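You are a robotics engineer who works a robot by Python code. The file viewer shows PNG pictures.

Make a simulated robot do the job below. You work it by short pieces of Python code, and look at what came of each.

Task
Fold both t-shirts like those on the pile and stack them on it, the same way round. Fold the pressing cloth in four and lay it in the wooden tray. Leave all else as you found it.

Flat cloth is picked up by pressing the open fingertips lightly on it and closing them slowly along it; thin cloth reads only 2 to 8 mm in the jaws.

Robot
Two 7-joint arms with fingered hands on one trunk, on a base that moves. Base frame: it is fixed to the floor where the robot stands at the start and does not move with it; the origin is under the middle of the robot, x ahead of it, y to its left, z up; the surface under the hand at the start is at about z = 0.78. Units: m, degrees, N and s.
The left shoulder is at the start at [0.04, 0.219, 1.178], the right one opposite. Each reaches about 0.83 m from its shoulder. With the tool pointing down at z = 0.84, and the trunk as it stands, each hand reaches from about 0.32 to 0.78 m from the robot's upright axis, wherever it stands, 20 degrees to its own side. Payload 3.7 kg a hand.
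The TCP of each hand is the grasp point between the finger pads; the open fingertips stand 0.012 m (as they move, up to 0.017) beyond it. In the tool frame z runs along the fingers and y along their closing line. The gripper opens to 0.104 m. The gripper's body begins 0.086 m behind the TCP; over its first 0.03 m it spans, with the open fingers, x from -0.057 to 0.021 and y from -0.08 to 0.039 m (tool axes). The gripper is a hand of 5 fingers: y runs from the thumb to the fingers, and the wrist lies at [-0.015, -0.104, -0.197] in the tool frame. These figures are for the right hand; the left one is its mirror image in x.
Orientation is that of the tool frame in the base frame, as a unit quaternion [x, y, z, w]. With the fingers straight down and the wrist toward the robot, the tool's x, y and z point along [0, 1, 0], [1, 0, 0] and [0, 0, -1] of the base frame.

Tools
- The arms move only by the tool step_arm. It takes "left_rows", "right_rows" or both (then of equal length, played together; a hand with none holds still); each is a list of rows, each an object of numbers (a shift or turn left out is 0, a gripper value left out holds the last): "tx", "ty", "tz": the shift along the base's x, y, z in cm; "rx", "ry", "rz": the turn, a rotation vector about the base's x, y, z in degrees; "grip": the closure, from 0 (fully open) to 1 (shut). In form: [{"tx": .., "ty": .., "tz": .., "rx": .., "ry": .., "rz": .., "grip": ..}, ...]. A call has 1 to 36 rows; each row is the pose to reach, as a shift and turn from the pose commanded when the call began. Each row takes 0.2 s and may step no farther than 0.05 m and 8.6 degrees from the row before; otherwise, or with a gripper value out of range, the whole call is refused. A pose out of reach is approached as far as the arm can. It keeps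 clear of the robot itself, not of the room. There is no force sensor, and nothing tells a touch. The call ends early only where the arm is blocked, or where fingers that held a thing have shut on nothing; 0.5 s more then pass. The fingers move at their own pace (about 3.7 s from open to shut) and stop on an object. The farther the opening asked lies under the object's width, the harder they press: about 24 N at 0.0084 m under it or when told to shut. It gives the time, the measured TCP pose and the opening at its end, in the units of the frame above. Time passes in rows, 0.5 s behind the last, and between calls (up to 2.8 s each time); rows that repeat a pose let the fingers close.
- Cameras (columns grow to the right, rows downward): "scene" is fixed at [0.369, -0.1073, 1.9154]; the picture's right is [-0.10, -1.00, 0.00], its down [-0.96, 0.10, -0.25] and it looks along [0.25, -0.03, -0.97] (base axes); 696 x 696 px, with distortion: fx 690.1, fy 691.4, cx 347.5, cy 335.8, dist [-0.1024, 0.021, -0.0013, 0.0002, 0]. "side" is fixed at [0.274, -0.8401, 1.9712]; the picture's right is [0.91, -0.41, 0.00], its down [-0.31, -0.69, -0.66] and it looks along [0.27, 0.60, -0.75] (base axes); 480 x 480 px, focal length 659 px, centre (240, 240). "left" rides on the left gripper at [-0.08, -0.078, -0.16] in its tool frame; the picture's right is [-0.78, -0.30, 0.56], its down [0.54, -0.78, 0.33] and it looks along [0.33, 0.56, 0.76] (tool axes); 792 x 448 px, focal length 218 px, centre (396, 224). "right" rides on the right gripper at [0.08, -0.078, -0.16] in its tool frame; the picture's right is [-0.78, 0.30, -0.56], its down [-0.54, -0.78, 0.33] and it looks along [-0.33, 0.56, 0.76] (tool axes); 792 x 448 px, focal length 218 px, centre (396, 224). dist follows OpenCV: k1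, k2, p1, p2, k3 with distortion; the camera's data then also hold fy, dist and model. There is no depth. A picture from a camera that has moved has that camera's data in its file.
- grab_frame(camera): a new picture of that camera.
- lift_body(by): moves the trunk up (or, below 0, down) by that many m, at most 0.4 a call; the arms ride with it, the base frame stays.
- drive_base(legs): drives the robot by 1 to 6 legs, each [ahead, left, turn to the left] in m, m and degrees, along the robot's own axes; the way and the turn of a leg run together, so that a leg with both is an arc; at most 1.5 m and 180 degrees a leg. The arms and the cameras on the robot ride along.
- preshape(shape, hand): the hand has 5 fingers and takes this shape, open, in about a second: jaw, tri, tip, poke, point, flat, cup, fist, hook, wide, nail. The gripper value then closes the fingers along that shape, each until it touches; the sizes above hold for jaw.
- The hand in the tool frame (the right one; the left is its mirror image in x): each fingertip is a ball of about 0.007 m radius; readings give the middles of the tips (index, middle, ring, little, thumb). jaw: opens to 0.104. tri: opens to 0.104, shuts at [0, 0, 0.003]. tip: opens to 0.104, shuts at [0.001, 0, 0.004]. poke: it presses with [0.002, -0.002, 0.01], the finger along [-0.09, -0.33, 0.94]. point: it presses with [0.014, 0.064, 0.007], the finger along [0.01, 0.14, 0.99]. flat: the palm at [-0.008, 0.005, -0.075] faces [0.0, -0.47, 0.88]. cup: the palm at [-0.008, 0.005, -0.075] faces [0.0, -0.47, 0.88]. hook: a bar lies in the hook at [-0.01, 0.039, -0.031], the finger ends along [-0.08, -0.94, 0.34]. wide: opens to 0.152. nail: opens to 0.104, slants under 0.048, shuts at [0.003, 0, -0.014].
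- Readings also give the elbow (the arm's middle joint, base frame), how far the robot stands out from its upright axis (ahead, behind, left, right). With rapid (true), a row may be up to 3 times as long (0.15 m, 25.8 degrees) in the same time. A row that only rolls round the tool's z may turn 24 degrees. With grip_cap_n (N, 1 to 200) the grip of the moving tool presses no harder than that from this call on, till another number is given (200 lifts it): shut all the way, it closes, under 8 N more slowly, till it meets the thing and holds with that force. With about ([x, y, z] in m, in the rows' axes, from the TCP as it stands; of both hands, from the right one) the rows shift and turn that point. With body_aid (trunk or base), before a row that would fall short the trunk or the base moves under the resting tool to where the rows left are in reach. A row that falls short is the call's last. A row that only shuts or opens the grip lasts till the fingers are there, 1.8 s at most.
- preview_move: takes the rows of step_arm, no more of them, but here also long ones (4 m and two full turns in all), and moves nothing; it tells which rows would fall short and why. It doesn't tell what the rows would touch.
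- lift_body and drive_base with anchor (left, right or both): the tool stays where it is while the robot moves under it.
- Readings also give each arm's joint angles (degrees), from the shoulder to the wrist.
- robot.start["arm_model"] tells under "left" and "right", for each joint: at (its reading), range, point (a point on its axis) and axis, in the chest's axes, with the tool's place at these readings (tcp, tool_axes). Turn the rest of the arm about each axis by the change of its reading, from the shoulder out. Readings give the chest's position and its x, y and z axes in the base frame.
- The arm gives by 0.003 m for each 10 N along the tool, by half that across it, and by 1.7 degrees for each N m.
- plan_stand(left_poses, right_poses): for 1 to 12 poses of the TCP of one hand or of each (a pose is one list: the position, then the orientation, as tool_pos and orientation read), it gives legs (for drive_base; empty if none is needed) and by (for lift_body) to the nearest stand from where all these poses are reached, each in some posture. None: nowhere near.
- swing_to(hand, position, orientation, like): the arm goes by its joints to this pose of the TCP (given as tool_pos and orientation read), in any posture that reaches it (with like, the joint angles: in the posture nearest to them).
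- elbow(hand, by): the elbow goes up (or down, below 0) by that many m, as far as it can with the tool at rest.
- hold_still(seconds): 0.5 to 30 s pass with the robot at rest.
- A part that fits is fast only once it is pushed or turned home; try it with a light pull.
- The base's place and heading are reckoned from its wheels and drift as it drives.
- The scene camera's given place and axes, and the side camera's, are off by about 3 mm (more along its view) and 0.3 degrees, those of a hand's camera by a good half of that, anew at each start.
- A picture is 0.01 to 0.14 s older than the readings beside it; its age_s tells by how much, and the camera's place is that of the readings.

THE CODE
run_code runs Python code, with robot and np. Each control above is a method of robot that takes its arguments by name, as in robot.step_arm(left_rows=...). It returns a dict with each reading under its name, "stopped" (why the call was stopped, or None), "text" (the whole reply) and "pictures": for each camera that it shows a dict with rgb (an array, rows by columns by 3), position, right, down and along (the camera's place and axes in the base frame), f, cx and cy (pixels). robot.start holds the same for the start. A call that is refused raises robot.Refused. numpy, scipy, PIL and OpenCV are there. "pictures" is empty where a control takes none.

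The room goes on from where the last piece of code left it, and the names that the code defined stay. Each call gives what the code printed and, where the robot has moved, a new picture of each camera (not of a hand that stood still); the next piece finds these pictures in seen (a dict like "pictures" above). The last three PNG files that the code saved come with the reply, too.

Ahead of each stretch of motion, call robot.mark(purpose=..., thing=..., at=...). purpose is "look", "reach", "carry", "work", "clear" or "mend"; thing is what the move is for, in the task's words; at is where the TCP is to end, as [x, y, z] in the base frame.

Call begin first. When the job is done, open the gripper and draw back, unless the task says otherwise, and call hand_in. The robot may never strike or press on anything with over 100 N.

Request:
begin()

```text
The code runs in /workdir/runs/start0.
t: 0.0
left_tool_pos: [0.4897, 0.0385, 1.2973]
left_orientation: [0.706, 0.708, 0.001, 0.002]
left_width: 0.1036
left_shape: jaw
left_fingertips: [[-0.005, 0.0587, 0.0029], [0.0112, 0.059, 0.0039], [0.0277, 0.0602, -0.0001], [0.042, 0.0572, -0.0193], [-0.0005, -0.0591, 0.0018]]
left_joint angles: [131.4, 18.6, -87.8, 79.6, 93.2, -94.1, 61.4]
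left_elbow: [0.2701, 0.3008, 1.3821]
right_tool_pos: [0.398, -0.2611, 1.2854]
right_orientation: [0.707, 0.707, -0.003, -0.004]
right_width: 0.1037
right_shape: jaw
right_fingertips: [[0.006, 0.0585, 0.0031], [-0.0105, 0.059, 0.0039], [-0.0277, 0.0591, 0.0001], [-0.0429, 0.0569, -0.0193], [0.0004, -0.059, 0.0016]]
right_joint angles: [142.9, 57.9, -93.1, 105.5, -78.6, 98.0, -131.8]
right_elbow: [0.1529, -0.477, 1.325]
trunk travel left (down, up): [-0.415, 0.057]
robot x, y, heading: [-0.0008, -0.0001, -0.0]
stands out: [0.57, 0.33, 0.36, 0.54]
chest position: [0.0022, -0.0012, 1.1774]
chest axes: [[1.0, 0.0, -0.0018], [0.0, 1.0, 0.0012], [0.0018, -0.0012, 1.0]]
at 0 s; pictures: scene, right, left, side
```

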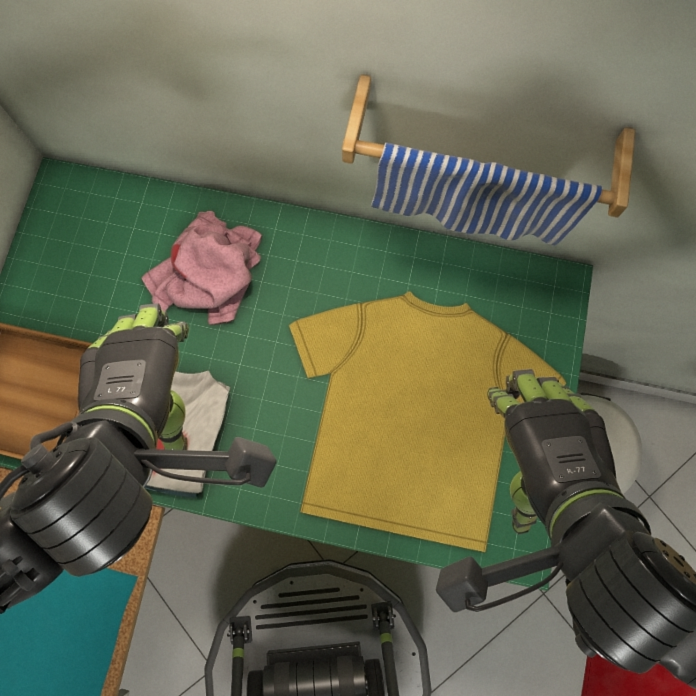

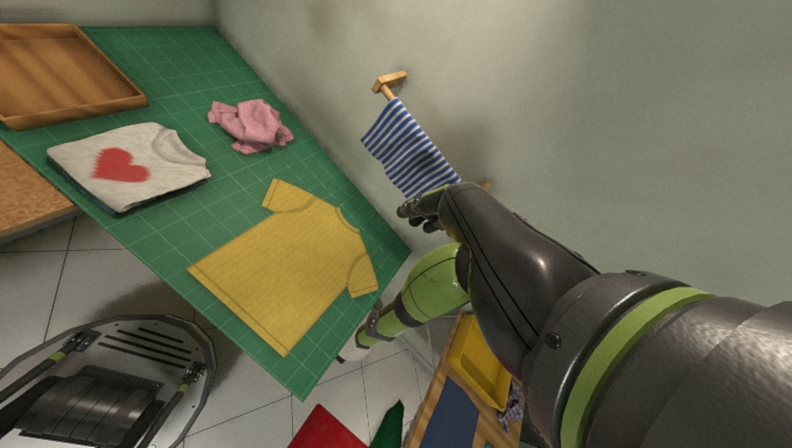

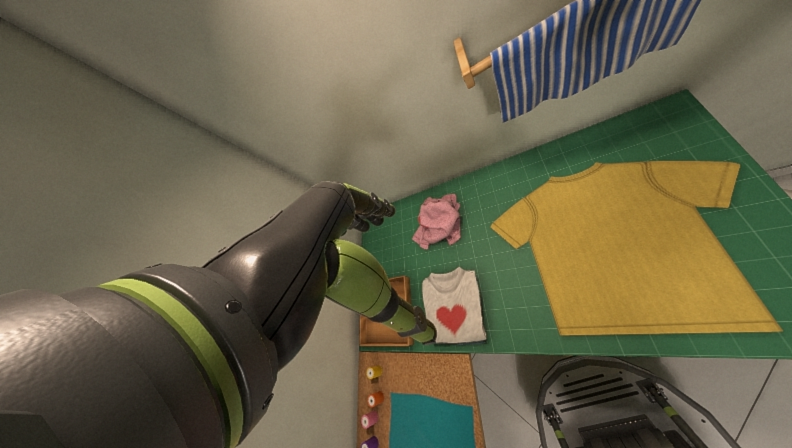

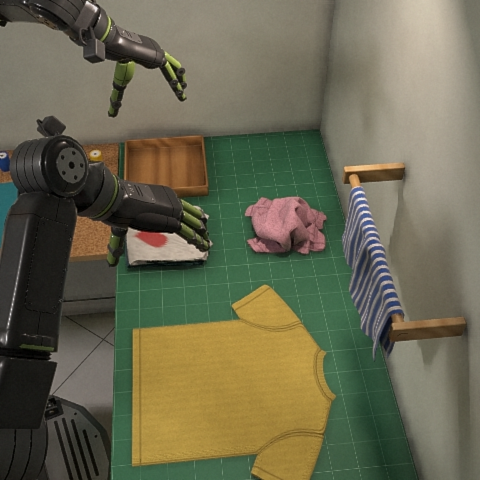

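```python
import cv2, json
from PIL import Image
S=robot.start
print(S.keys())
for k,p in S['pictures'].items():
    print(k,{a:(b if a!='rgb' else b.shape) for a,b in p.items()})
print(json.dumps(S['arm_model'],default=str)[:4000])
def save(img,name,scale=1,box=None):
    im=Image.fromarray(img)
    if box: im=im.crop(box)
    im=im.resize((int(im.width*scale),int(im.height*scale)),Image.BICUBIC)
    im.save(name)
P=S['pictures']
save(P['right']['rgb'],'a.png',4,(0,20,330,260))
save(P['left']['rgb'],'b.png',5,(340,170,560,370))
save(P['side']['rgb'],'c.png',4,(100,110,400,400))
```

```text
dict_keys(['stopped', 'text', 't', 'left_tool_pos', 'left_orientation', 'left_width', 'left_shape', 'left_fingertips', 'left_joint angles', 'left_elbow', 'right_tool_pos', 'right_orientation', 'right_width', 'right_shape', 'right_fingertips', 'right_joint angles', 'right_elbow', 'trunk travel left (down, up)', 'robot x, y, heading', 'stands out', 'chest position', 'chest axes', 'pictures', 'arm_model'])
scene {'position': array([ 0.369 , -0.1073,  1.9154]), 'right': array([-0.099 , -0.9951,  0.    ]), 'down': array([-0.9624,  0.0957, -0.2541]), 'along': array([ 0.2529, -0.0252, -0.9672]), 'f': 690.1, 'cx': 347.5, 'cy': 335.8, 'fy': 691.4, 'dist': array([-0.1024,  0.021 , -0.0013,  0.0002,  0.    ]), 'model': 'radial', 'age_s': 0.016, 'rgb': (696, 696, 3)}
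right {'position': array([ 0.3223, -0.1817,  1.4468]), 'right': array([ 0.303 , -0.7759,  0.5533]), 'down': array([-0.779 , -0.5361, -0.3252]), 'along': array([ 0.5489, -0.3324, -0.7669]), 'f': 218.5, 'cx': 396.0, 'cy': 224.0, 'age_s': 0.028, 'rgb': (448, 792, 3)}
left {'position': array([ 0.4125, -0.0404,  1.4566]), 'right': array([-0.2904, -0.7789, -0.556 ]), 'down': array([-0.7778,  0.5305, -0.3371]), 'along': array([ 0.5576,  0.3345, -0.7598]), 'f': 218.5, 'cx': 396.0, 'cy': 224.0, 'age_s': 0.047, 'rgb': (448, 792, 3)}
side {'position': array([ 0.274 , -0.8401,  1.9712]), 'right': array([ 0.9141, -0.4054,  0.    ]), 'down': array([-0.3055, -0.6888, -0.6575]), 'along': array([ 0.2665,  0.601 , -0.7535]), 'f': 659.4, 'cx': 240.0, 'cy': 240.0, 'age_s': 0.053, 'rgb': (480, 480, 3)}
{"left": {"at": [131.43, 18.62, -87.85, 79.62, 93.22, -94.09, 61.42], "range": [[-66.0, 170.0], [-23.0, 147.0], [-147.0, 147.0], [2.0, 144.0], [-164.0, 164.0], [-115.0, 115.0], [-172.0, 172.0]], "point": [[0.0379, 0.152, 0.0005], [0.0379, 0.2205, 0.0004], [0.1054, 0.251, 0.0602], [0.2672, 0.3031, 0.2044], [0.3121, 0.231, 0.2487], [0.3794, 0.057, 0.3184], [0.4129, 0.057, 0.2747]], "axis": [[0.0, -1.0, 0.0012], [-0.6631, 0.0009, 0.7486], [-0.7094, -0.3201, -0.628], [0.6716, -0.0364, -0.74], [-0.3383, 0.8735, -0.35], [-0.6959, -0.4826, -0.5319], [-0.6078, 0.0012, 0.7941]], "slides": [false, false, false, false, false, false, false], "tcp": [0.4854, 0.0416, 0.122], "tool_axes": [[-0.0031, 1.0, -0.0038], [1.0, 0.0031, 0.0075], [0.0075, -0.0038, -1.0]]}, "right": {"at": [142.9, 57.9, -93.1, 105.5, -78.65, 97.99, -131.83], "range": [[-66.0, 170.0], [-23.0, 147.0], [-147.0, 147.0], [2.0, 144.0], [-164.0, 164.0], [-115.0, 115.0], [-172.0, 172.0]], "point": [[0.0379, -0.1492, 0.0008], [0.0379, -0.2178,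 0.0009], [0.0683, -0.2983, 0.0414], [0.1504, -0.4757, 0.1487], [0.2013, -0.42, 0.2077], [0.2903, -0.273, 0.3083], [0.3231, -0.273, 0.2642]], "axis": [[0.0, -1.0, 0.0012], [0.7987, -0.0007, -0.6017], [0.3198, -0.8466, 0.4254], [-0.77, 0.0295, 0.6374], [0.4466, 0.7383, 0.5054], [-0.5983, 0.6665, -0.4448], [0.5967, 0.0001, -0.8025]], "slides": [false, false, false, false, false, false, false], "tcp": [0.3934, -0.258, 0.1104], "tool_axes": [[-0.0005, 1.0, -0.0002], [1.0, 0.0005, -0.0064], [-0.0064, -0.0002, -1.0]]}}
at 0 s; pictures: a.png, b.png, c.png
```

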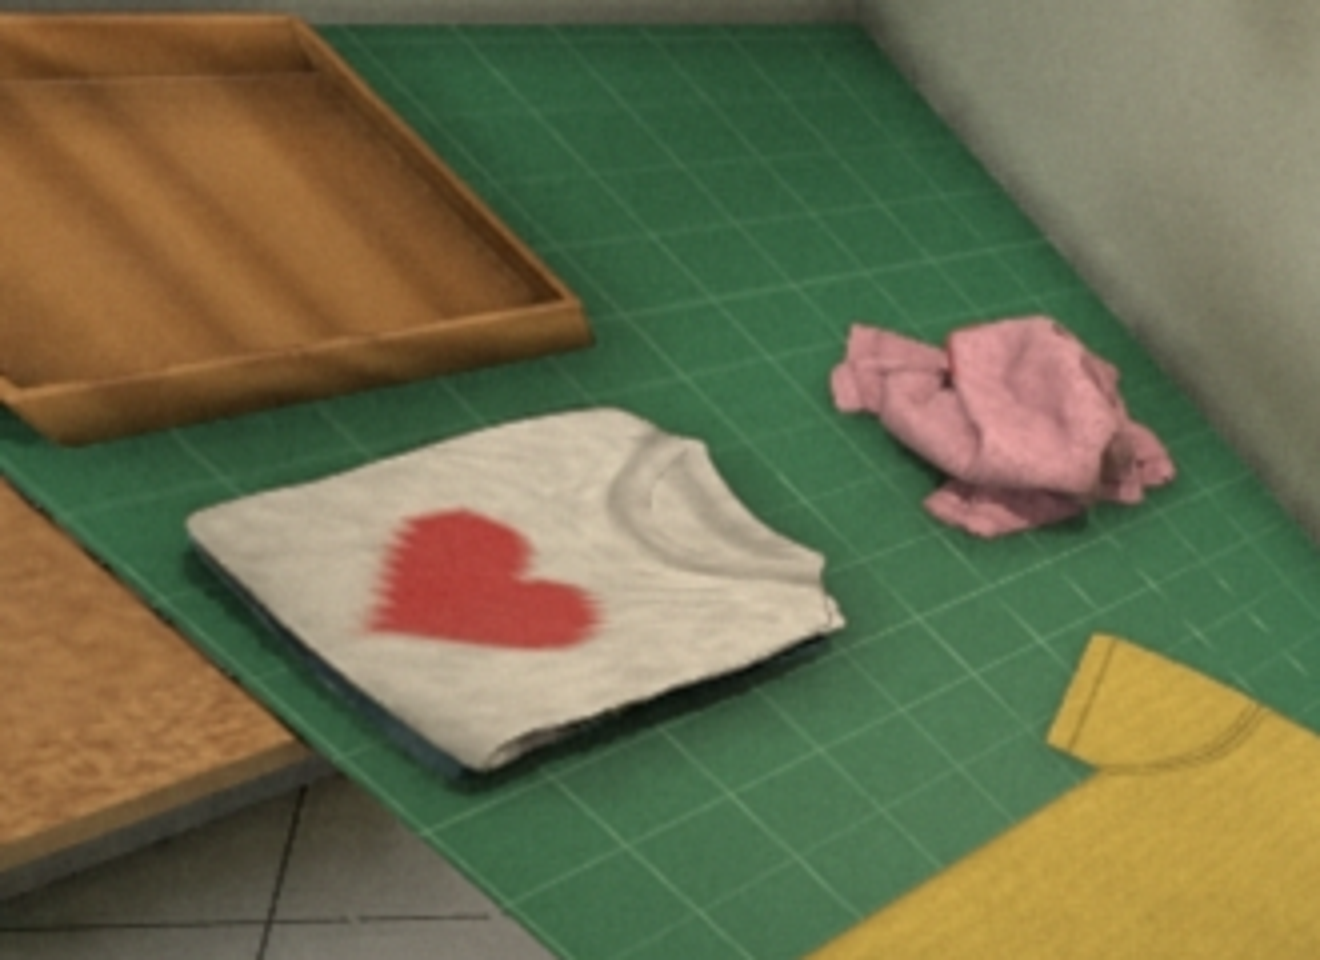

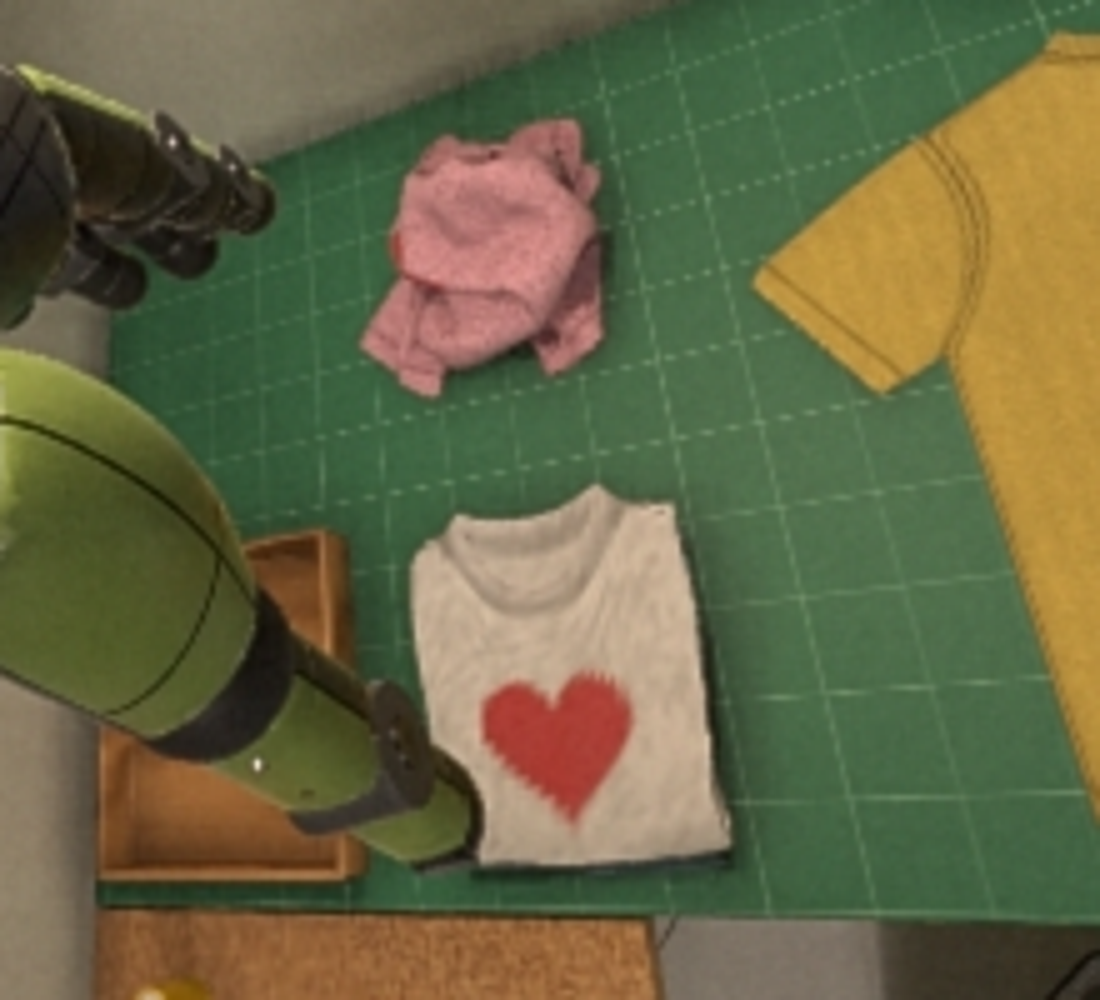

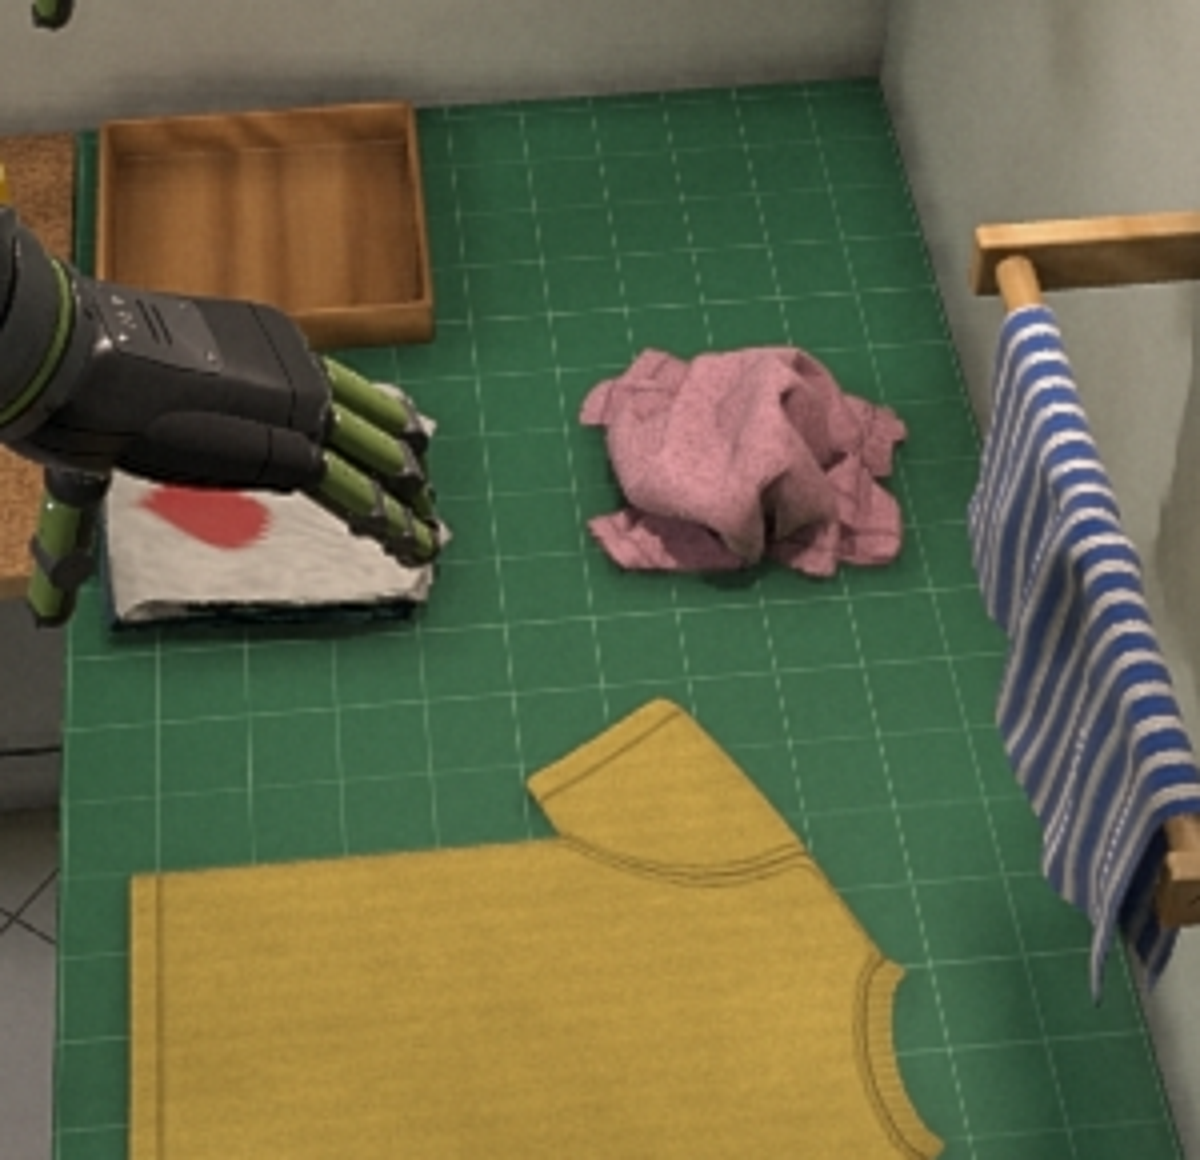

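```python
def proj(p,X):
    X=np.asarray(X,float); d=X-np.array(p['position'])
    z=d@np.array(p['along']); x=(d@np.array(p['right']))/z; y=(d@np.array(p['down']))/z
    if 'dist' in p and p['dist'] is not None:
        k1,k2,p1,p2,k3=p['dist']; r2=x*x+y*y
        r=1+k1*r2+k2*r2*r2+k3*r2**3
        x,y=x*r+2*p1*x*y+p2*(r2+2*x*x), y*r+p1*(r2+2*y*y)+2*p2*x*y
    u=p['f']*x+p['cx']; v=p.get('fy',p['f'])*y+p['cy']
    u=np.where(z>0.01,u,-1e4)
    return np.stack([u,v],-1)
def ray(p,u,v):
    x=(u-p['cx'])/p['f']; y=(v-p['cy'])/p.get('fy',p['f'])
    if 'dist' in p and p['dist'] is not None:
        K=np.array([[p['f'],0,p['cx']],[0,p.get('fy',p['f']),p['cy']],[0,0,1]])
        x,y=cv2.undistortPoints(np.array([[[u,v]]],float),K,np.array(p['dist']))[0,0]
    d=np.array(p['along'])+x*np.array(p['right'])+y*np.array(p['down'])
    return np.array(p['position']),d/np.linalg.norm(d)
def onz(p,u,v,z=0.78):
    o,d=ray(p,u,v); return o+d*(z-o[2])/d[2]
def tri(*obs):
    A=np.zeros((3,3));b=np.zeros(3); rs=[]
    for p,u,v in obs:
        o,d=ray(p,u,v); M=np.eye(3)-np.outer(d,d); A+=M;b+=M@o; rs.append((o,M))
    X=np.linalg.solve(A,b)
    return X.round(4),[round(float(np.linalg.norm(M@(X-o))),4) for o,M in rs]
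def ortho(p,name=None,z=0.78,xr=(0.2,1.1),yr=(-0.65,0.85),s=900,grid=0.05,pts=()):
    W=int((yr[1]-yr[0])*s);H=int((xr[1]-xr[0])*s)
    yy=yr[1]-(np.arange(W)+.5)/s; xx=xr[1]-(np.arange(H)+.5)/s
    X=np.stack([np.repeat(xx[:,None],W,1),np.repeat(yy[None],H,0),np.full((H,W),z)],-1)
    uv=proj(p,X).astype(np.float32)
    im=cv2.remap(np.ascontiguousarray(p['rgb']),uv[...,0],uv[...,1],cv2.INTER_CUBIC)
    raw=im.copy()
    if grid:
        for x in np.arange(np.ceil(xr[0]/grid)*grid,xr[1],grid):
            r=int((xr[1]-x)*s)
            cv2.putText(im,'%.2f'%x,(2,r+4),0,0.4,(255,255,255),1)
            for y in np.arange(np.ceil(yr[0]/grid)*grid,yr[1],grid):
                c=int((yr[1]-y)*s); cv2.drawMarker(im,(c,r),(0,255,255),0,5,1)
        for y in np.arange(np.ceil(yr[0]/grid)*grid,yr[1],grid):
            c=int((yr[1]-y)*s); cv2.putText(im,'%.2f'%y,(c-16,12),0,0.38,(255,255,255),1)
    for q in pts:
        cv2.circle(im,(int((yr[1]-q[1])*s),int((xr[1]-q[0])*s)),4,(255,0,0),1)
    if name: Image.fromarray(im).save(name)
    return raw
ortho(P['scene'],'a.png');ortho(P['side'],'b.png');ortho(P['right'],'c.png');
```

```text
at 0 s; pictures: a.png, b.png, c.png
```

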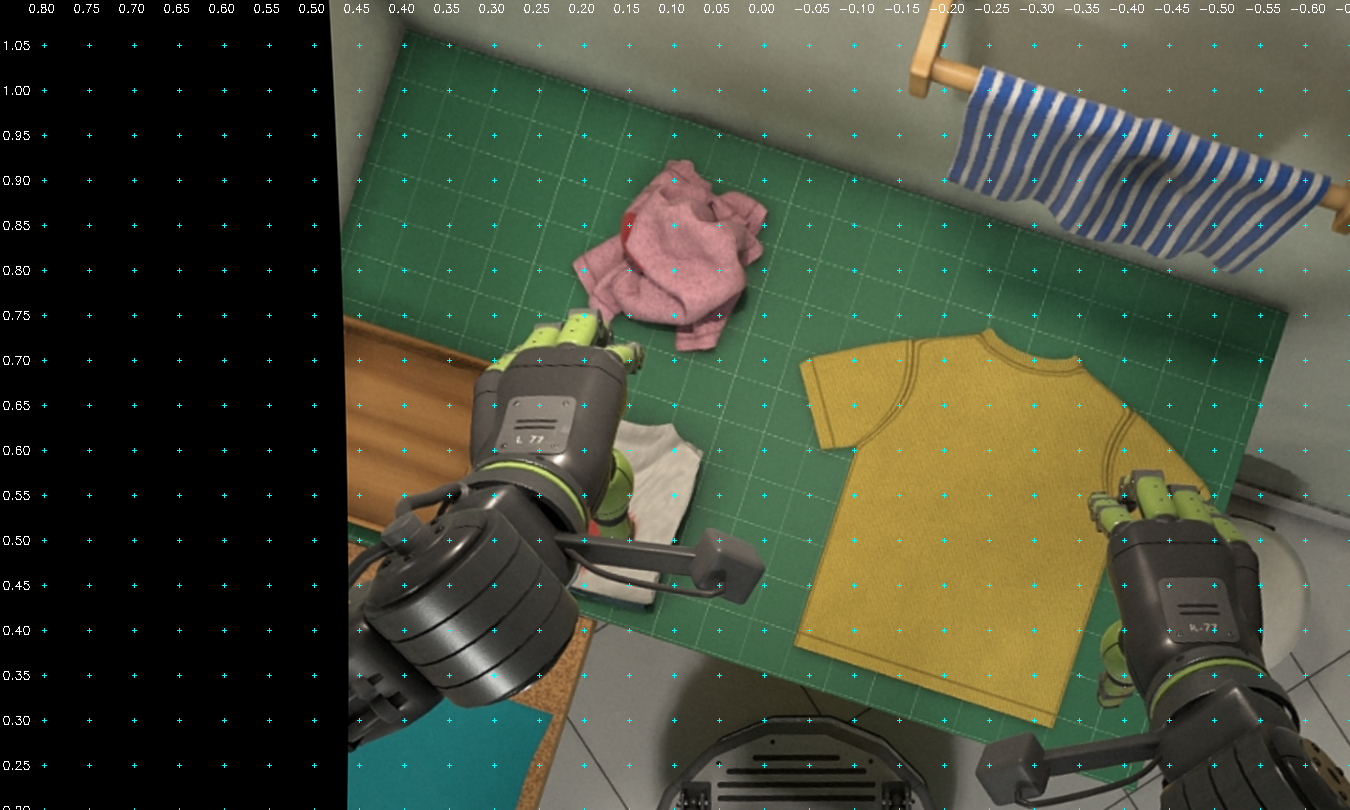

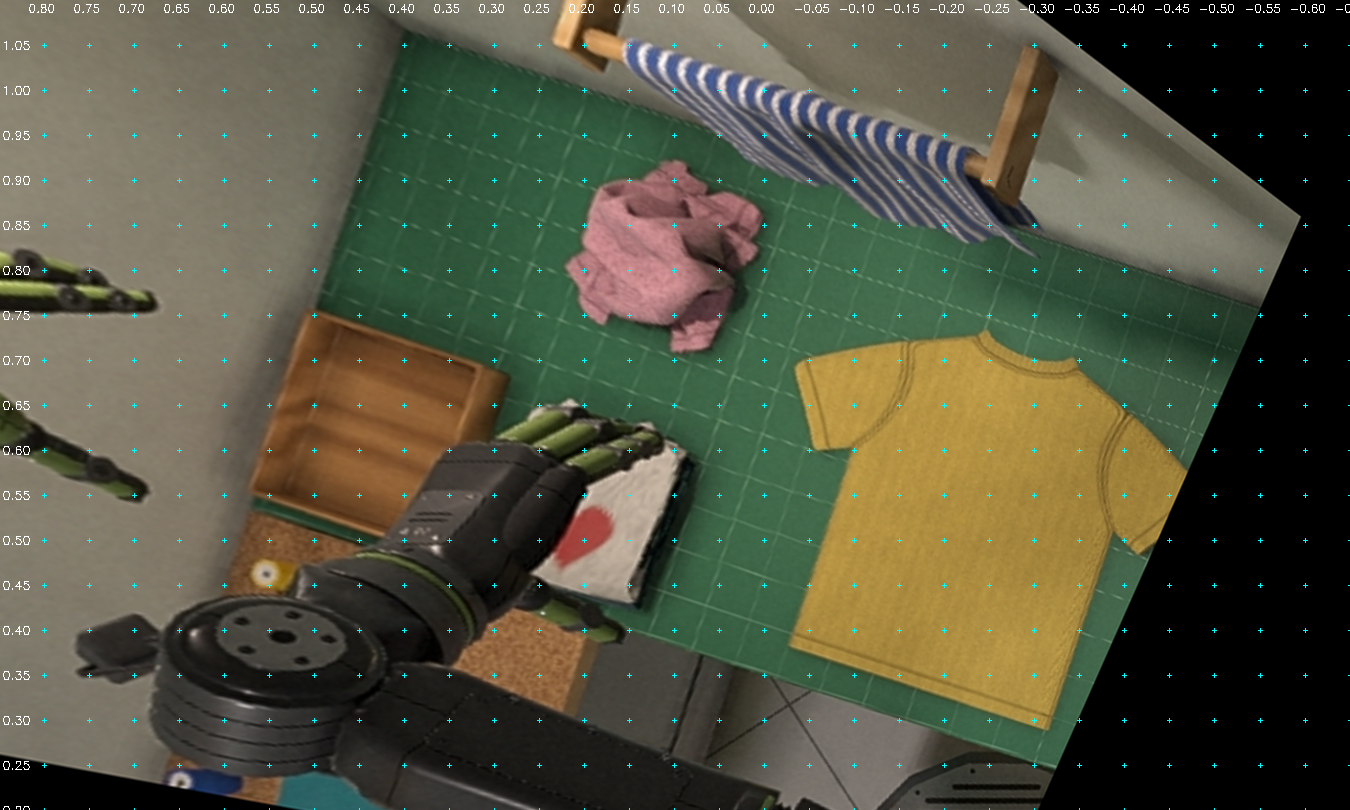

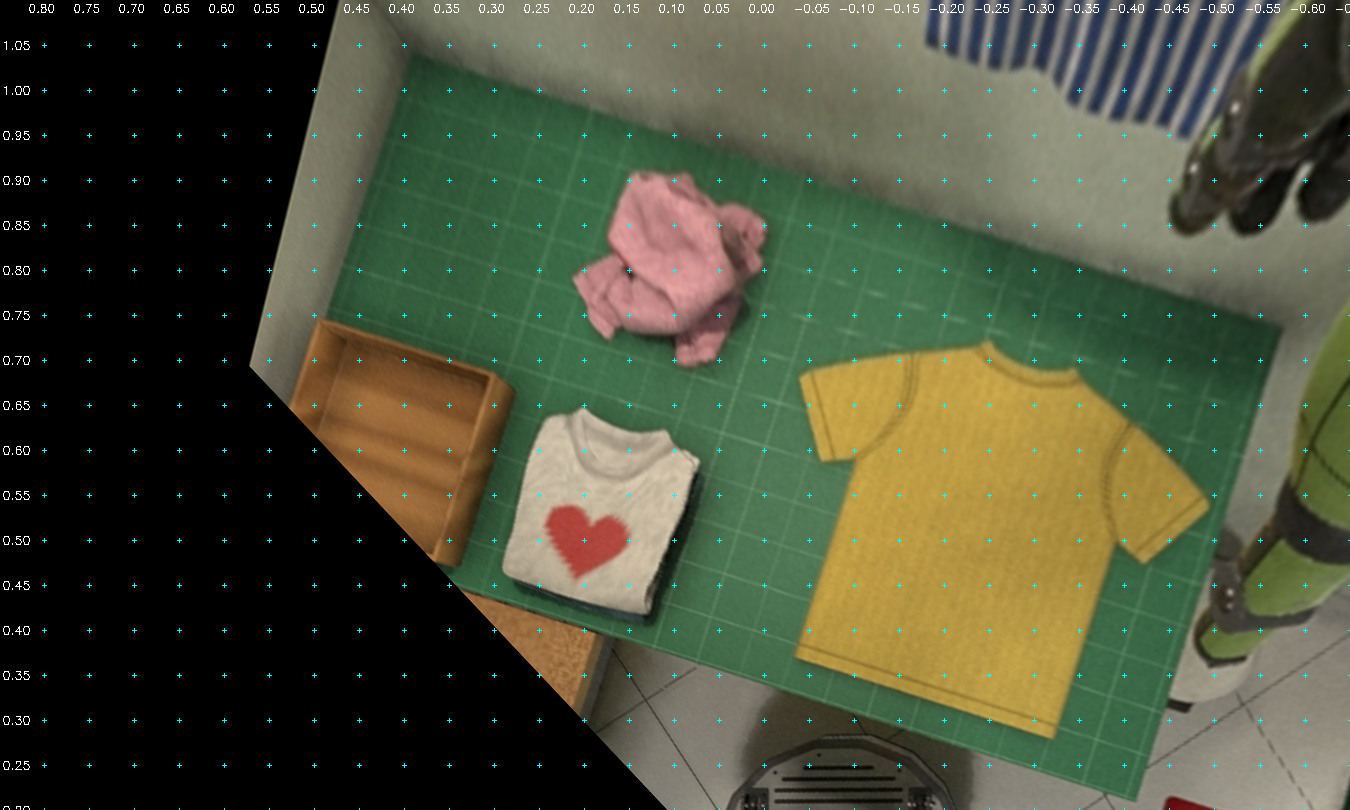

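```python
import time
save(P['scene']['rgb'],'a.png',4,(330,60,660,270))
save(P['side']['rgb'],'b.png',4,(300,140,480,380))
save(P['scene']['rgb'],'c.png',7,(125,195,285,340))
print([m for m in dir(robot) if not m.startswith('_')])
import os; print(os.cpu_count())
```

```text
['Refused', 'start']
2
at 0 s; pictures: a.png, b.png, c.png
```

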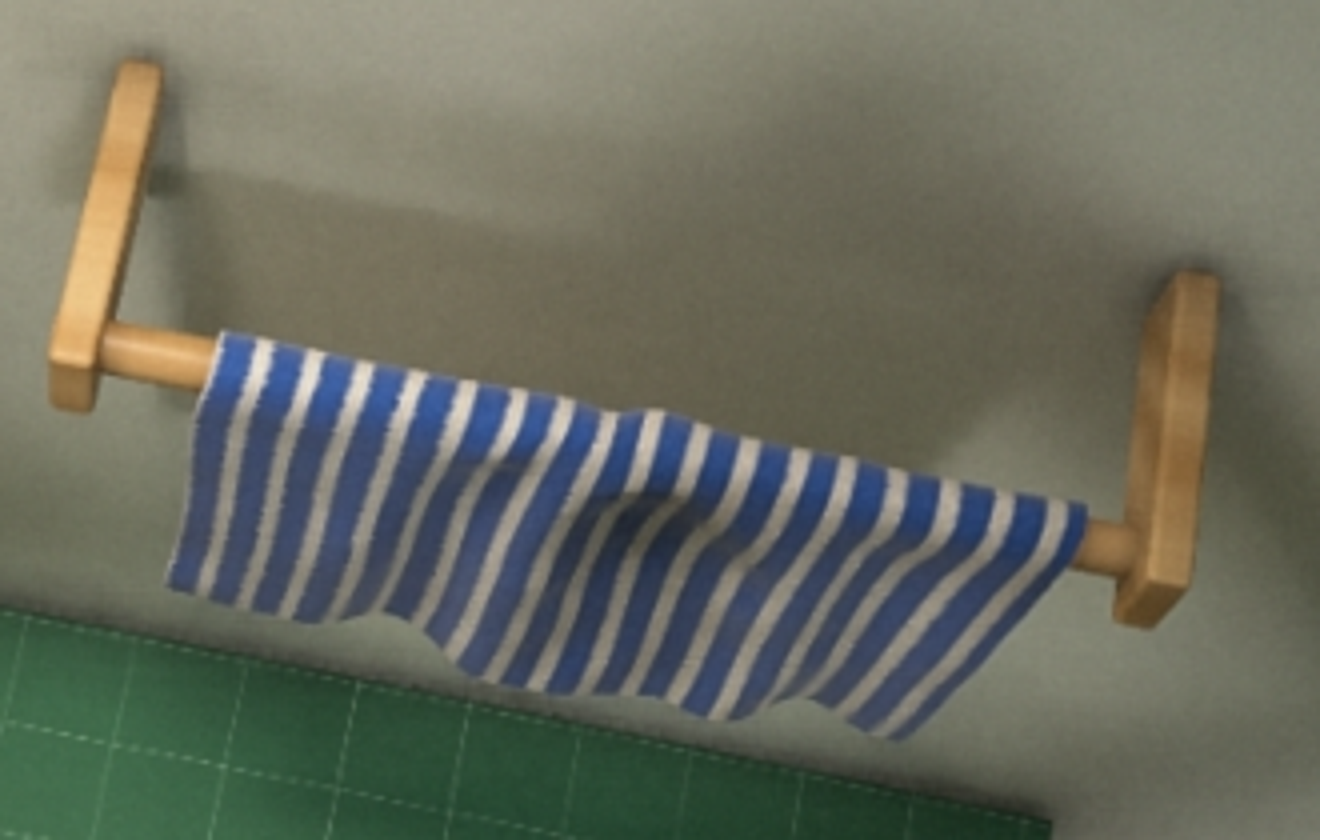

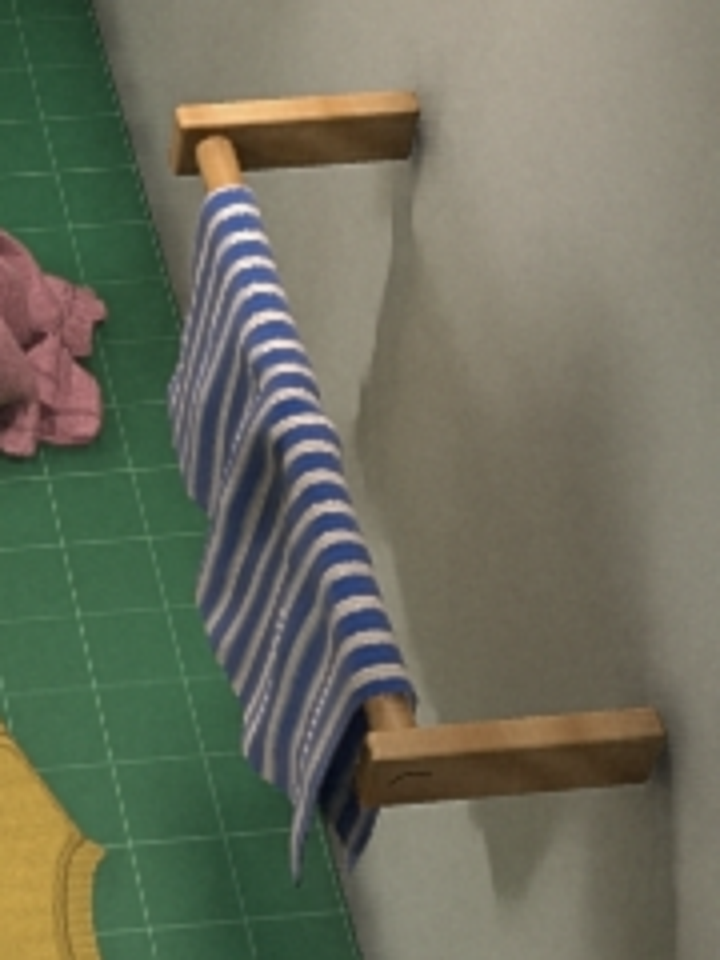

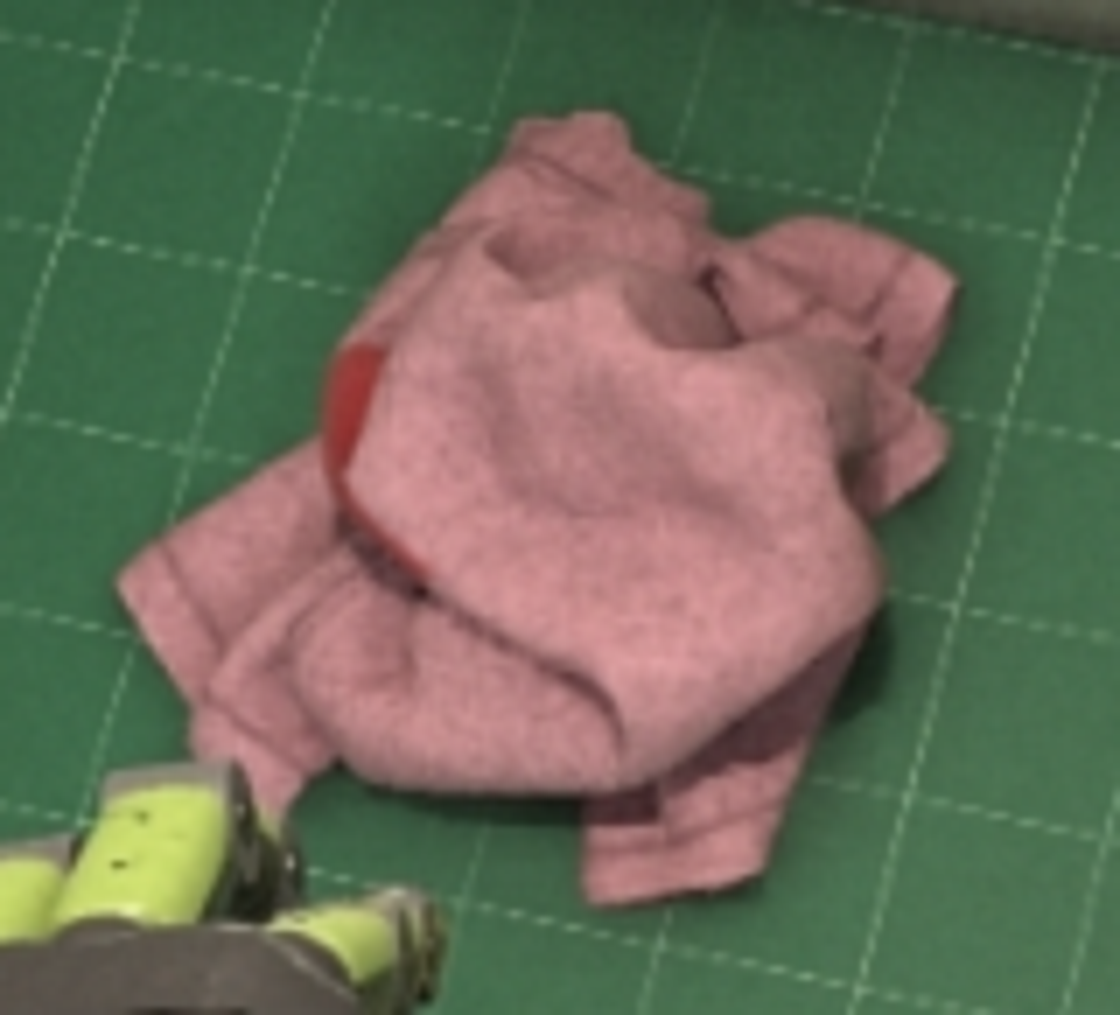

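```python
from scipy.spatial.transform import Rotation as Rot, Slerp
TH=np.radians(-17.4)
RT=Rot.from_euler('z',TH).as_matrix()   # table->base
def t2b(q): return np.asarray(q,float)@RT.T
def b2t(q): return np.asarray(q,float)@RT
sc,sd=P['scene'],P['side']
def T2(a,b):
    X,e=tri((sc,*a),(sd,*b)); return b2t(X).round(4),e
print('cloth top left',T2((330+215/4,60+355/4),(300+228/4,140+188/4)))
print('cloth top right',T2((330+1082/4,60+520/4),(300+388/4,140+695/4)))
print('cloth front bottom left',T2((330+167/4,60+585/4),(300+168/4,140+405/4)))
print('cloth front bottom right',T2((330+900/4,60+741/4),(300+296/4,140+883/4)))
print('bracket L top front',T2((330+72/4,60+360/4),(300+180/4,140+115/4)))
print('bracket R top front',T2((330+1168/4,60+578/4),(300+375/4,140+745/4)))
print('bracket R top wall',T2((330+1198/4,60+272/4),(300+660/4,140+720/4)))
print('hem L',T2((301.5,512),(132.8,329)))
print('hem R',T2((486,551),(131.5,465.5)))
print('corner',T2((44,157),(320,129.5)))
def orthoT(p,name=None,z=0.78,ar=(0.25,0.95),br=(-0.4,0.75),s=1200,grid=0.05,pts=(),lines=()):
    W=int((br[1]-br[0])*s);H=int((ar[1]-ar[0])*s)
    bb=br[1]-(np.arange(W)+.5)/s; aa=ar[1]-(np.arange(H)+.5)/s
    X=t2b(np.stack([np.repeat(aa[:,None],W,1),np.repeat(bb[None],H,0),np.full((H,W),z)],-1))
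    uv=proj(p,X).astype(np.float32)
    im=cv2.remap(np.ascontiguousarray(p['rgb']),uv[...,0],uv[...,1],cv2.INTER_CUBIC)
    raw=im.copy()
    f=lambda q:(int((br[1]-q[1])*s),int((ar[1]-q[0])*s))
    if grid:
        As=np.arange(np.ceil(ar[0]/grid-1e-6)*grid,ar[1],grid);Bs=np.arange(np.ceil(br[0]/grid-1e-6)*grid,br[1],grid)
        for x in As:
            cv2.putText(im,'%.2f'%x,(2,f((x,0))[1]+4),0,0.42,(255,255,255),1)
            for y in Bs: cv2.drawMarker(im,f((x,y)),(0,255,255),0,5,1)
        for y in Bs: cv2.putText(im,'%.2f'%y,(f((0,y))[0]-16,12),0,0.42,(255,255,255),1)
    for q in pts: cv2.circle(im,f(q),4,(255,0,0),1)
    for l in lines: cv2.line(im,f(l[0]),f(l[1]),(255,0,255),1)
    if name: Image.fromarray(im).save(name)
    return raw
orthoT(sc,'a.png');orthoT(P['left'],'b.png');orthoT(sd,'c.png');
```

```text
cloth top left (array([0.7996, 0.0506, 1.193 ]), [0.0007, 0.0007])
cloth top right (array([ 0.7994, -0.2074,  1.1921]), [0.0026, 0.0026])
cloth front bottom left (array([0.7936, 0.0588, 1.0455]), [0.0011, 0.0011])
cloth front bottom right (array([ 0.7897, -0.1971,  1.0453]), [0.0006, 0.0006])
bracket L top front (array([0.7868, 0.0909, 1.1987]), [0.0002, 0.0002])
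bracket R top front (array([ 0.7852, -0.2323,  1.198 ]), [0.0008, 0.0008])
bracket R top wall (array([ 0.8882, -0.233 ,  1.1975]), [0.001, 0.001])
hem L (array([0.375 , 0.0808, 0.7897]), [0.0004, 0.0004])
hem R (array([ 0.3723, -0.2178,  0.7911]), [0.0021, 0.0021])
corner (array([0.9004, 0.6978, 0.7787]), [0.0005, 0.0005])
at 0 s; pictures: a.png, b.png, c.png
```

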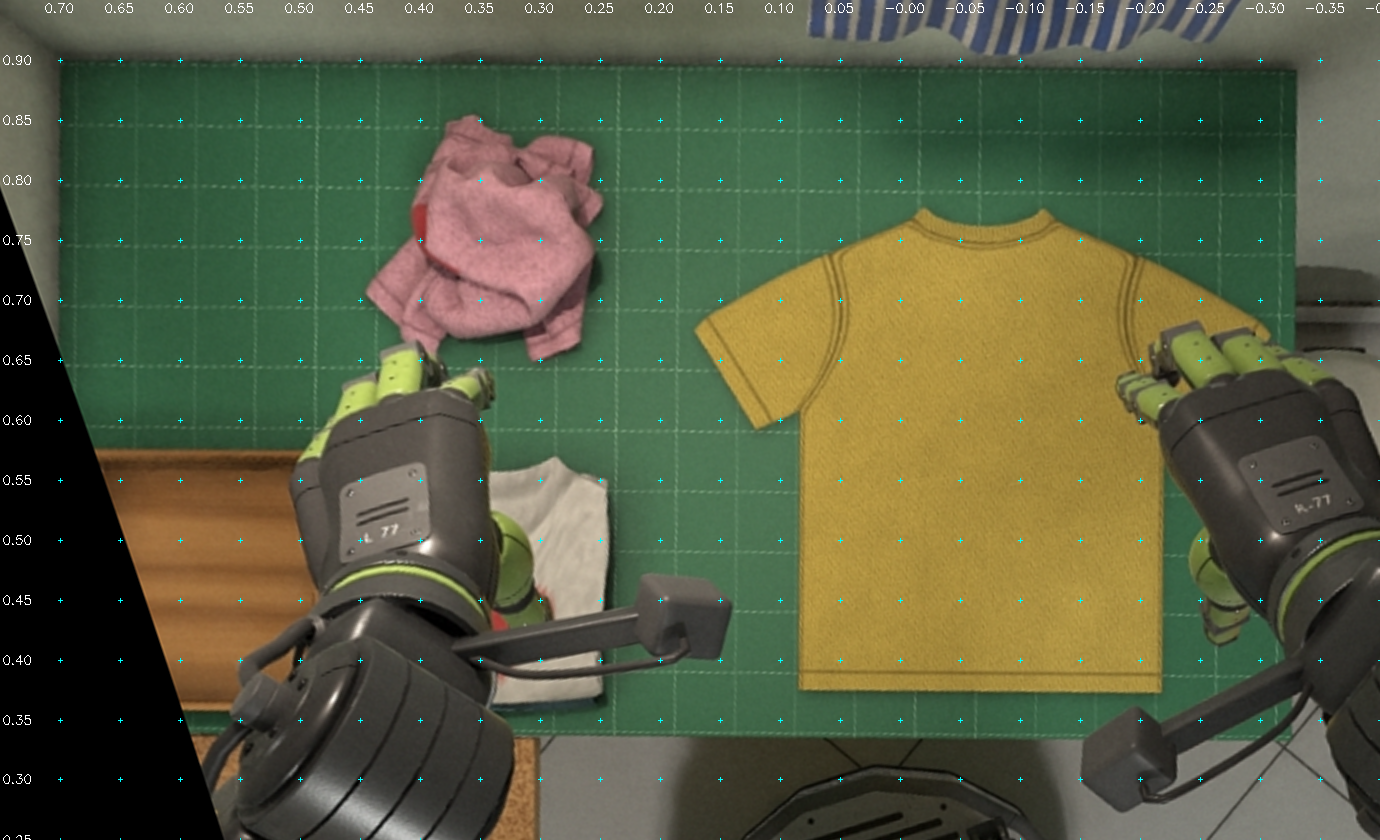

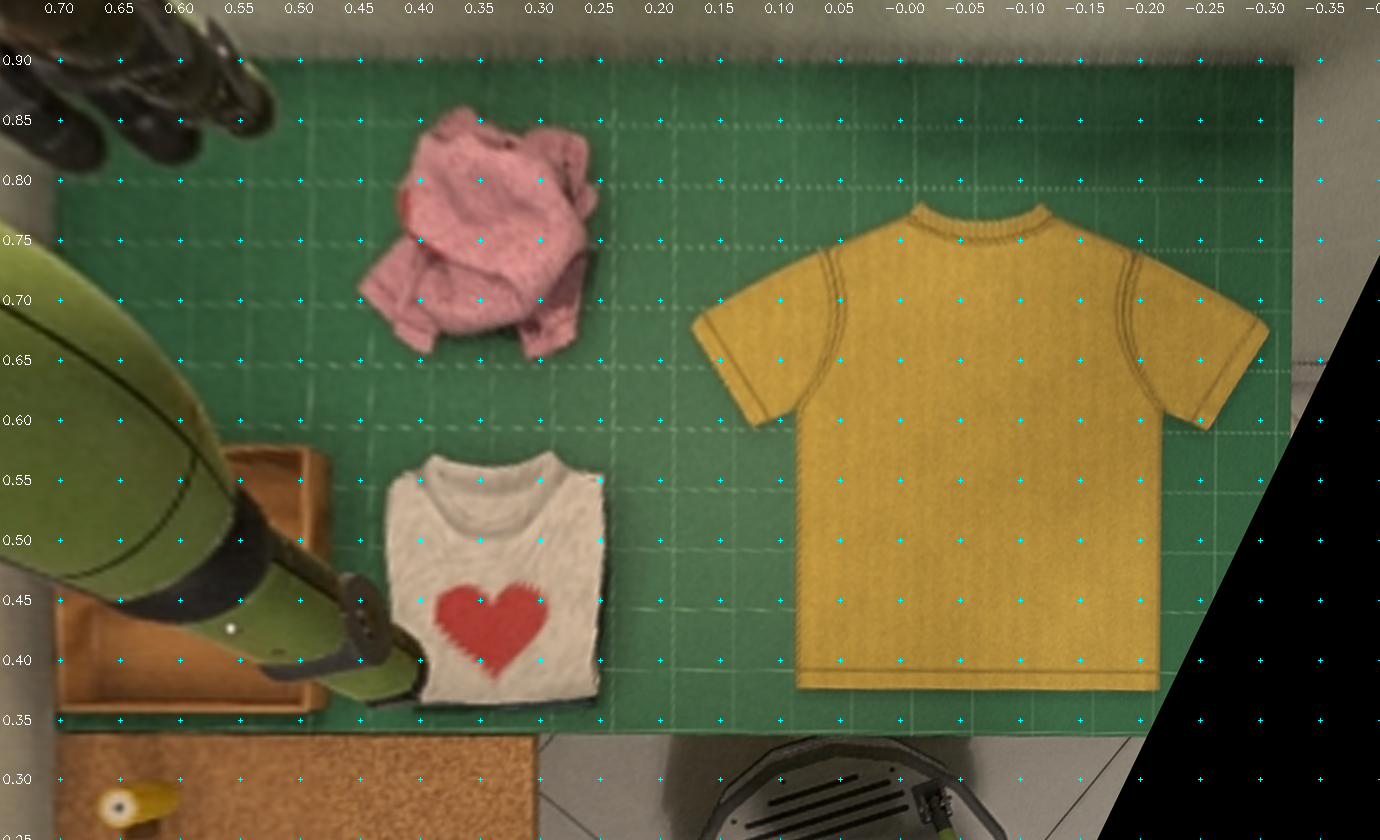

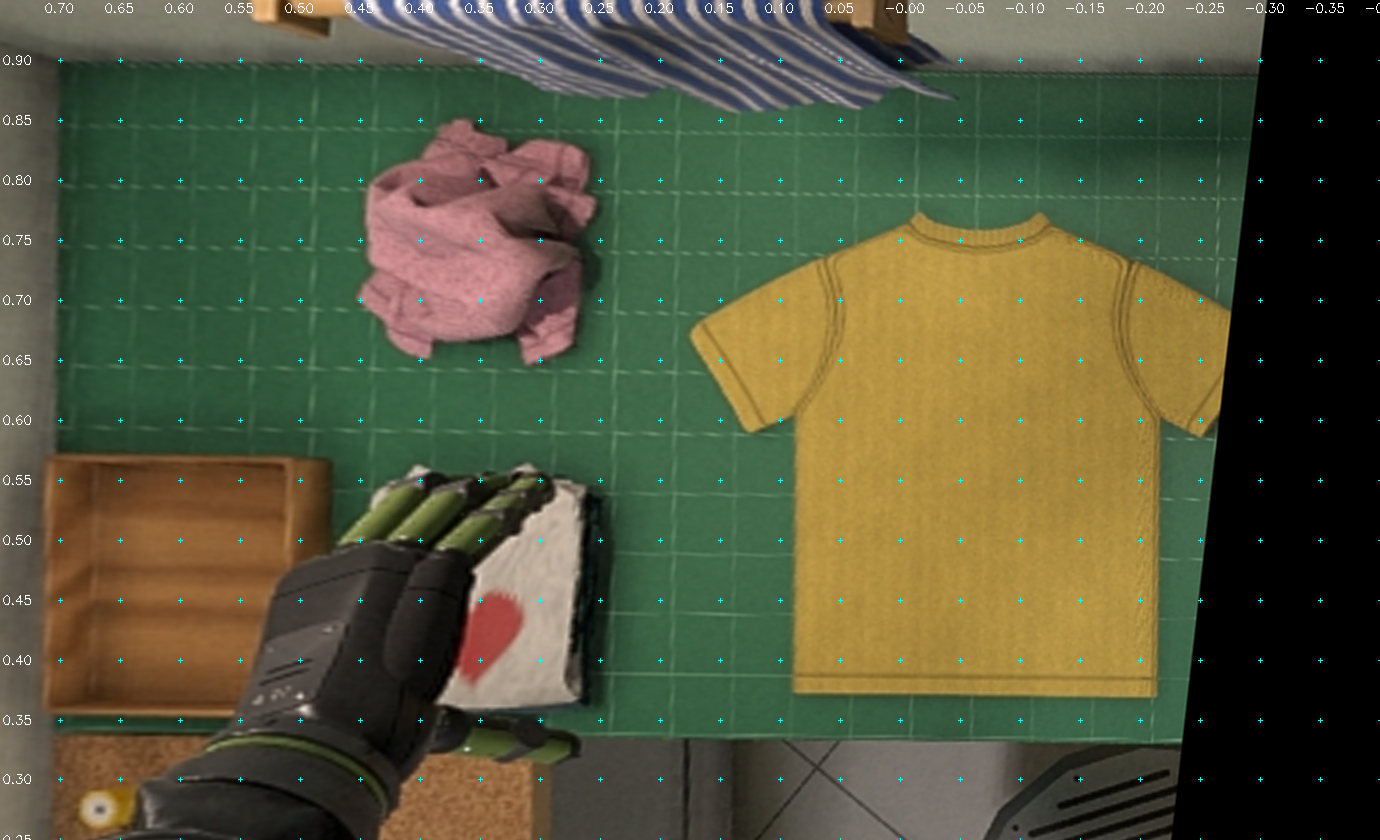

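```python
from scipy.optimize import least_squares, minimize
from scipy import ndimage as ndi
TH=np.radians(-17.7); RT=Rot.from_euler('z',TH).as_matrix()
AM=S['arm_model']
def fk(hand,q,allpts=False):
    m=AM[hand]; R=np.eye(3); t=np.zeros(3); pts=[];axs=[]
    for i in range(7):
        ax=np.array(m['axis'][i]); ax=ax/np.linalg.norm(ax); p=np.array(m['point'][i])
        pts.append(R@p+t); axs.append(R@ax)
        Ri=Rot.from_rotvec(ax*np.radians(q[i]-m['at'][i])).as_matrix()
        t=R@(p-Ri@p)+t; R=R@Ri
    pos=R@np.array(m['tcp'])+t; Rt=R@np.array(m['tool_axes']).T
    return (pos,Rt,np.array(pts),np.array(axs)) if allpts else (pos,Rt)
for h in ('left','right'):
    pos,Rt,pts,axs=fk(h,AM[h]['at'],True)
    print(h,'j6 in tool',(Rt.T@(pts[5]-pos)).round(3),'j7',(Rt.T@(pts[6]-pos)).round(3),'ax7',(Rt.T@axs[6]).round(3))
    print(fk(h,[0,0,0,0,0,0,0],True)[2].round(3))
# grid fit
def gridmap(p):
    g=p['rgb'].astype(np.float32); 
    L=g.mean(2); r=L-ndi.median_filter(L,7)
    green=(g[...,1]>g[...,0]*1.15)&(g[...,1]>g[...,2]*1.05)
    green=ndi.binary_erosion(ndi.binary_closing(green,iterations=1),iterations=3)
    return ndi.gaussian_filter(np.clip(r,0,25)*green,0.7),green
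def gridpts(a0,b0,sp=0.05):
    pts=[]
    for i in range(0,11):
        for b in np.arange(-0.3,0.68,0.004): pts.append((a0+i*sp,b))
    for j in range(0,20):
        for a in np.arange(0.35,0.88,0.004): pts.append((a,b0+j*sp))
    return np.array(pts)
def fitgrid(p,init):
    G,green=gridmap(p); base=gridpts(0,0)
    n1=11*len(np.arange(-0.3,0.68,0.004))
    def cost(x):
        q=gridpts(x[0],x[1]); c,s=np.cos(x[2]),np.sin(x[2])
        q3=np.c_[c*q[:,0]-s*q[:,1],s*q[:,0]+c*q[:,1],x[3]+x[4]*(q[:,0]-0.6)+x[5]*(q[:,1]-0.1)]
        uv=proj(p,t2b(q3))
        return -ndi.map_coordinates(G,[uv[:,1],uv[:,0]],order=1).mean()
    best=None
    for z in (0.778,0.786):
      for da in (-0.004,0.004):
        x0=np.array([init[0]+da,init[1],0,z,0,0])
        r=minimize(cost,x0,method='Nelder-Mead',options=dict(initial_simplex=np.vstack([x0,x0+np.diag([.003,.003,.005,.004,.01,.01])]),xatol=1e-5,fatol=1e-5,maxiter=1500))
        if best is None or r.fun<best.fun: best=r
    return best.x.round(4),round(best.fun,3)
for k in P: print(k,fitgrid(P[k],(0.345 if k!='right' else 0.335,-0.262)))
```

```text
left j6 in tool [ 0.015 -0.104 -0.197] j7 [ 0.015 -0.071 -0.153] ax7 [ 0.    -0.602 -0.799]
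[[ 0.038  0.152  0.   ]
 [ 0.038  0.221  0.   ]
 [ 0.038  0.22  -0.095]
 [ 0.059  0.22  -0.317]
 [ 0.039  0.22  -0.41 ]
 [ 0.039  0.22  -0.61 ]
 [ 0.039  0.22  -0.665]]
right j6 in tool [-0.015 -0.104 -0.197] j7 [-0.015 -0.071 -0.153] ax7 [-0.     0.602  0.799]
[[ 0.038 -0.149  0.001]
 [ 0.038 -0.218  0.001]
 [ 0.038 -0.218 -0.094]
 [ 0.059 -0.218 -0.316]
 [ 0.039 -0.218 -0.41 ]
 [ 0.039 -0.219 -0.609]
 [ 0.039 -0.219 -0.664]]
scene (array([ 0.3387, -0.26  , -0.0023,  0.7837,  0.0027,  0.0011]), np.float64(-3.152))
right (array([ 0.327 , -0.2663,  0.0014,  0.7776, -0.0072, -0.0023]), np.float64(-2.125))
left (array([ 3.405e-01, -2.587e-01,  1.000e-04,  7.836e-01,  8.800e-03,
        3.000e-03]), np.float64(-2.071))
side (array([ 0.3364, -0.2581, -0.0054,  0.7832,  0.0025,  0.0016]), np.float64(-2.832))
at 0 s; pictures: none, as the robot has not moved
```

```python
def gam(img,g=0.55): return (255*(img/255.)**g).astype(np.uint8)
save(gam(P['scene']['rgb']),'a.png',4,(140,500,480,696))
save(gam(P['right']['rgb']),'b.png',4,(0,200,330,448))
save(gam(P['left']['rgb']),'c.png',4,(460,320,792,448))
```

```text
at 0 s; pictures: a.png, b.png, c.png
```

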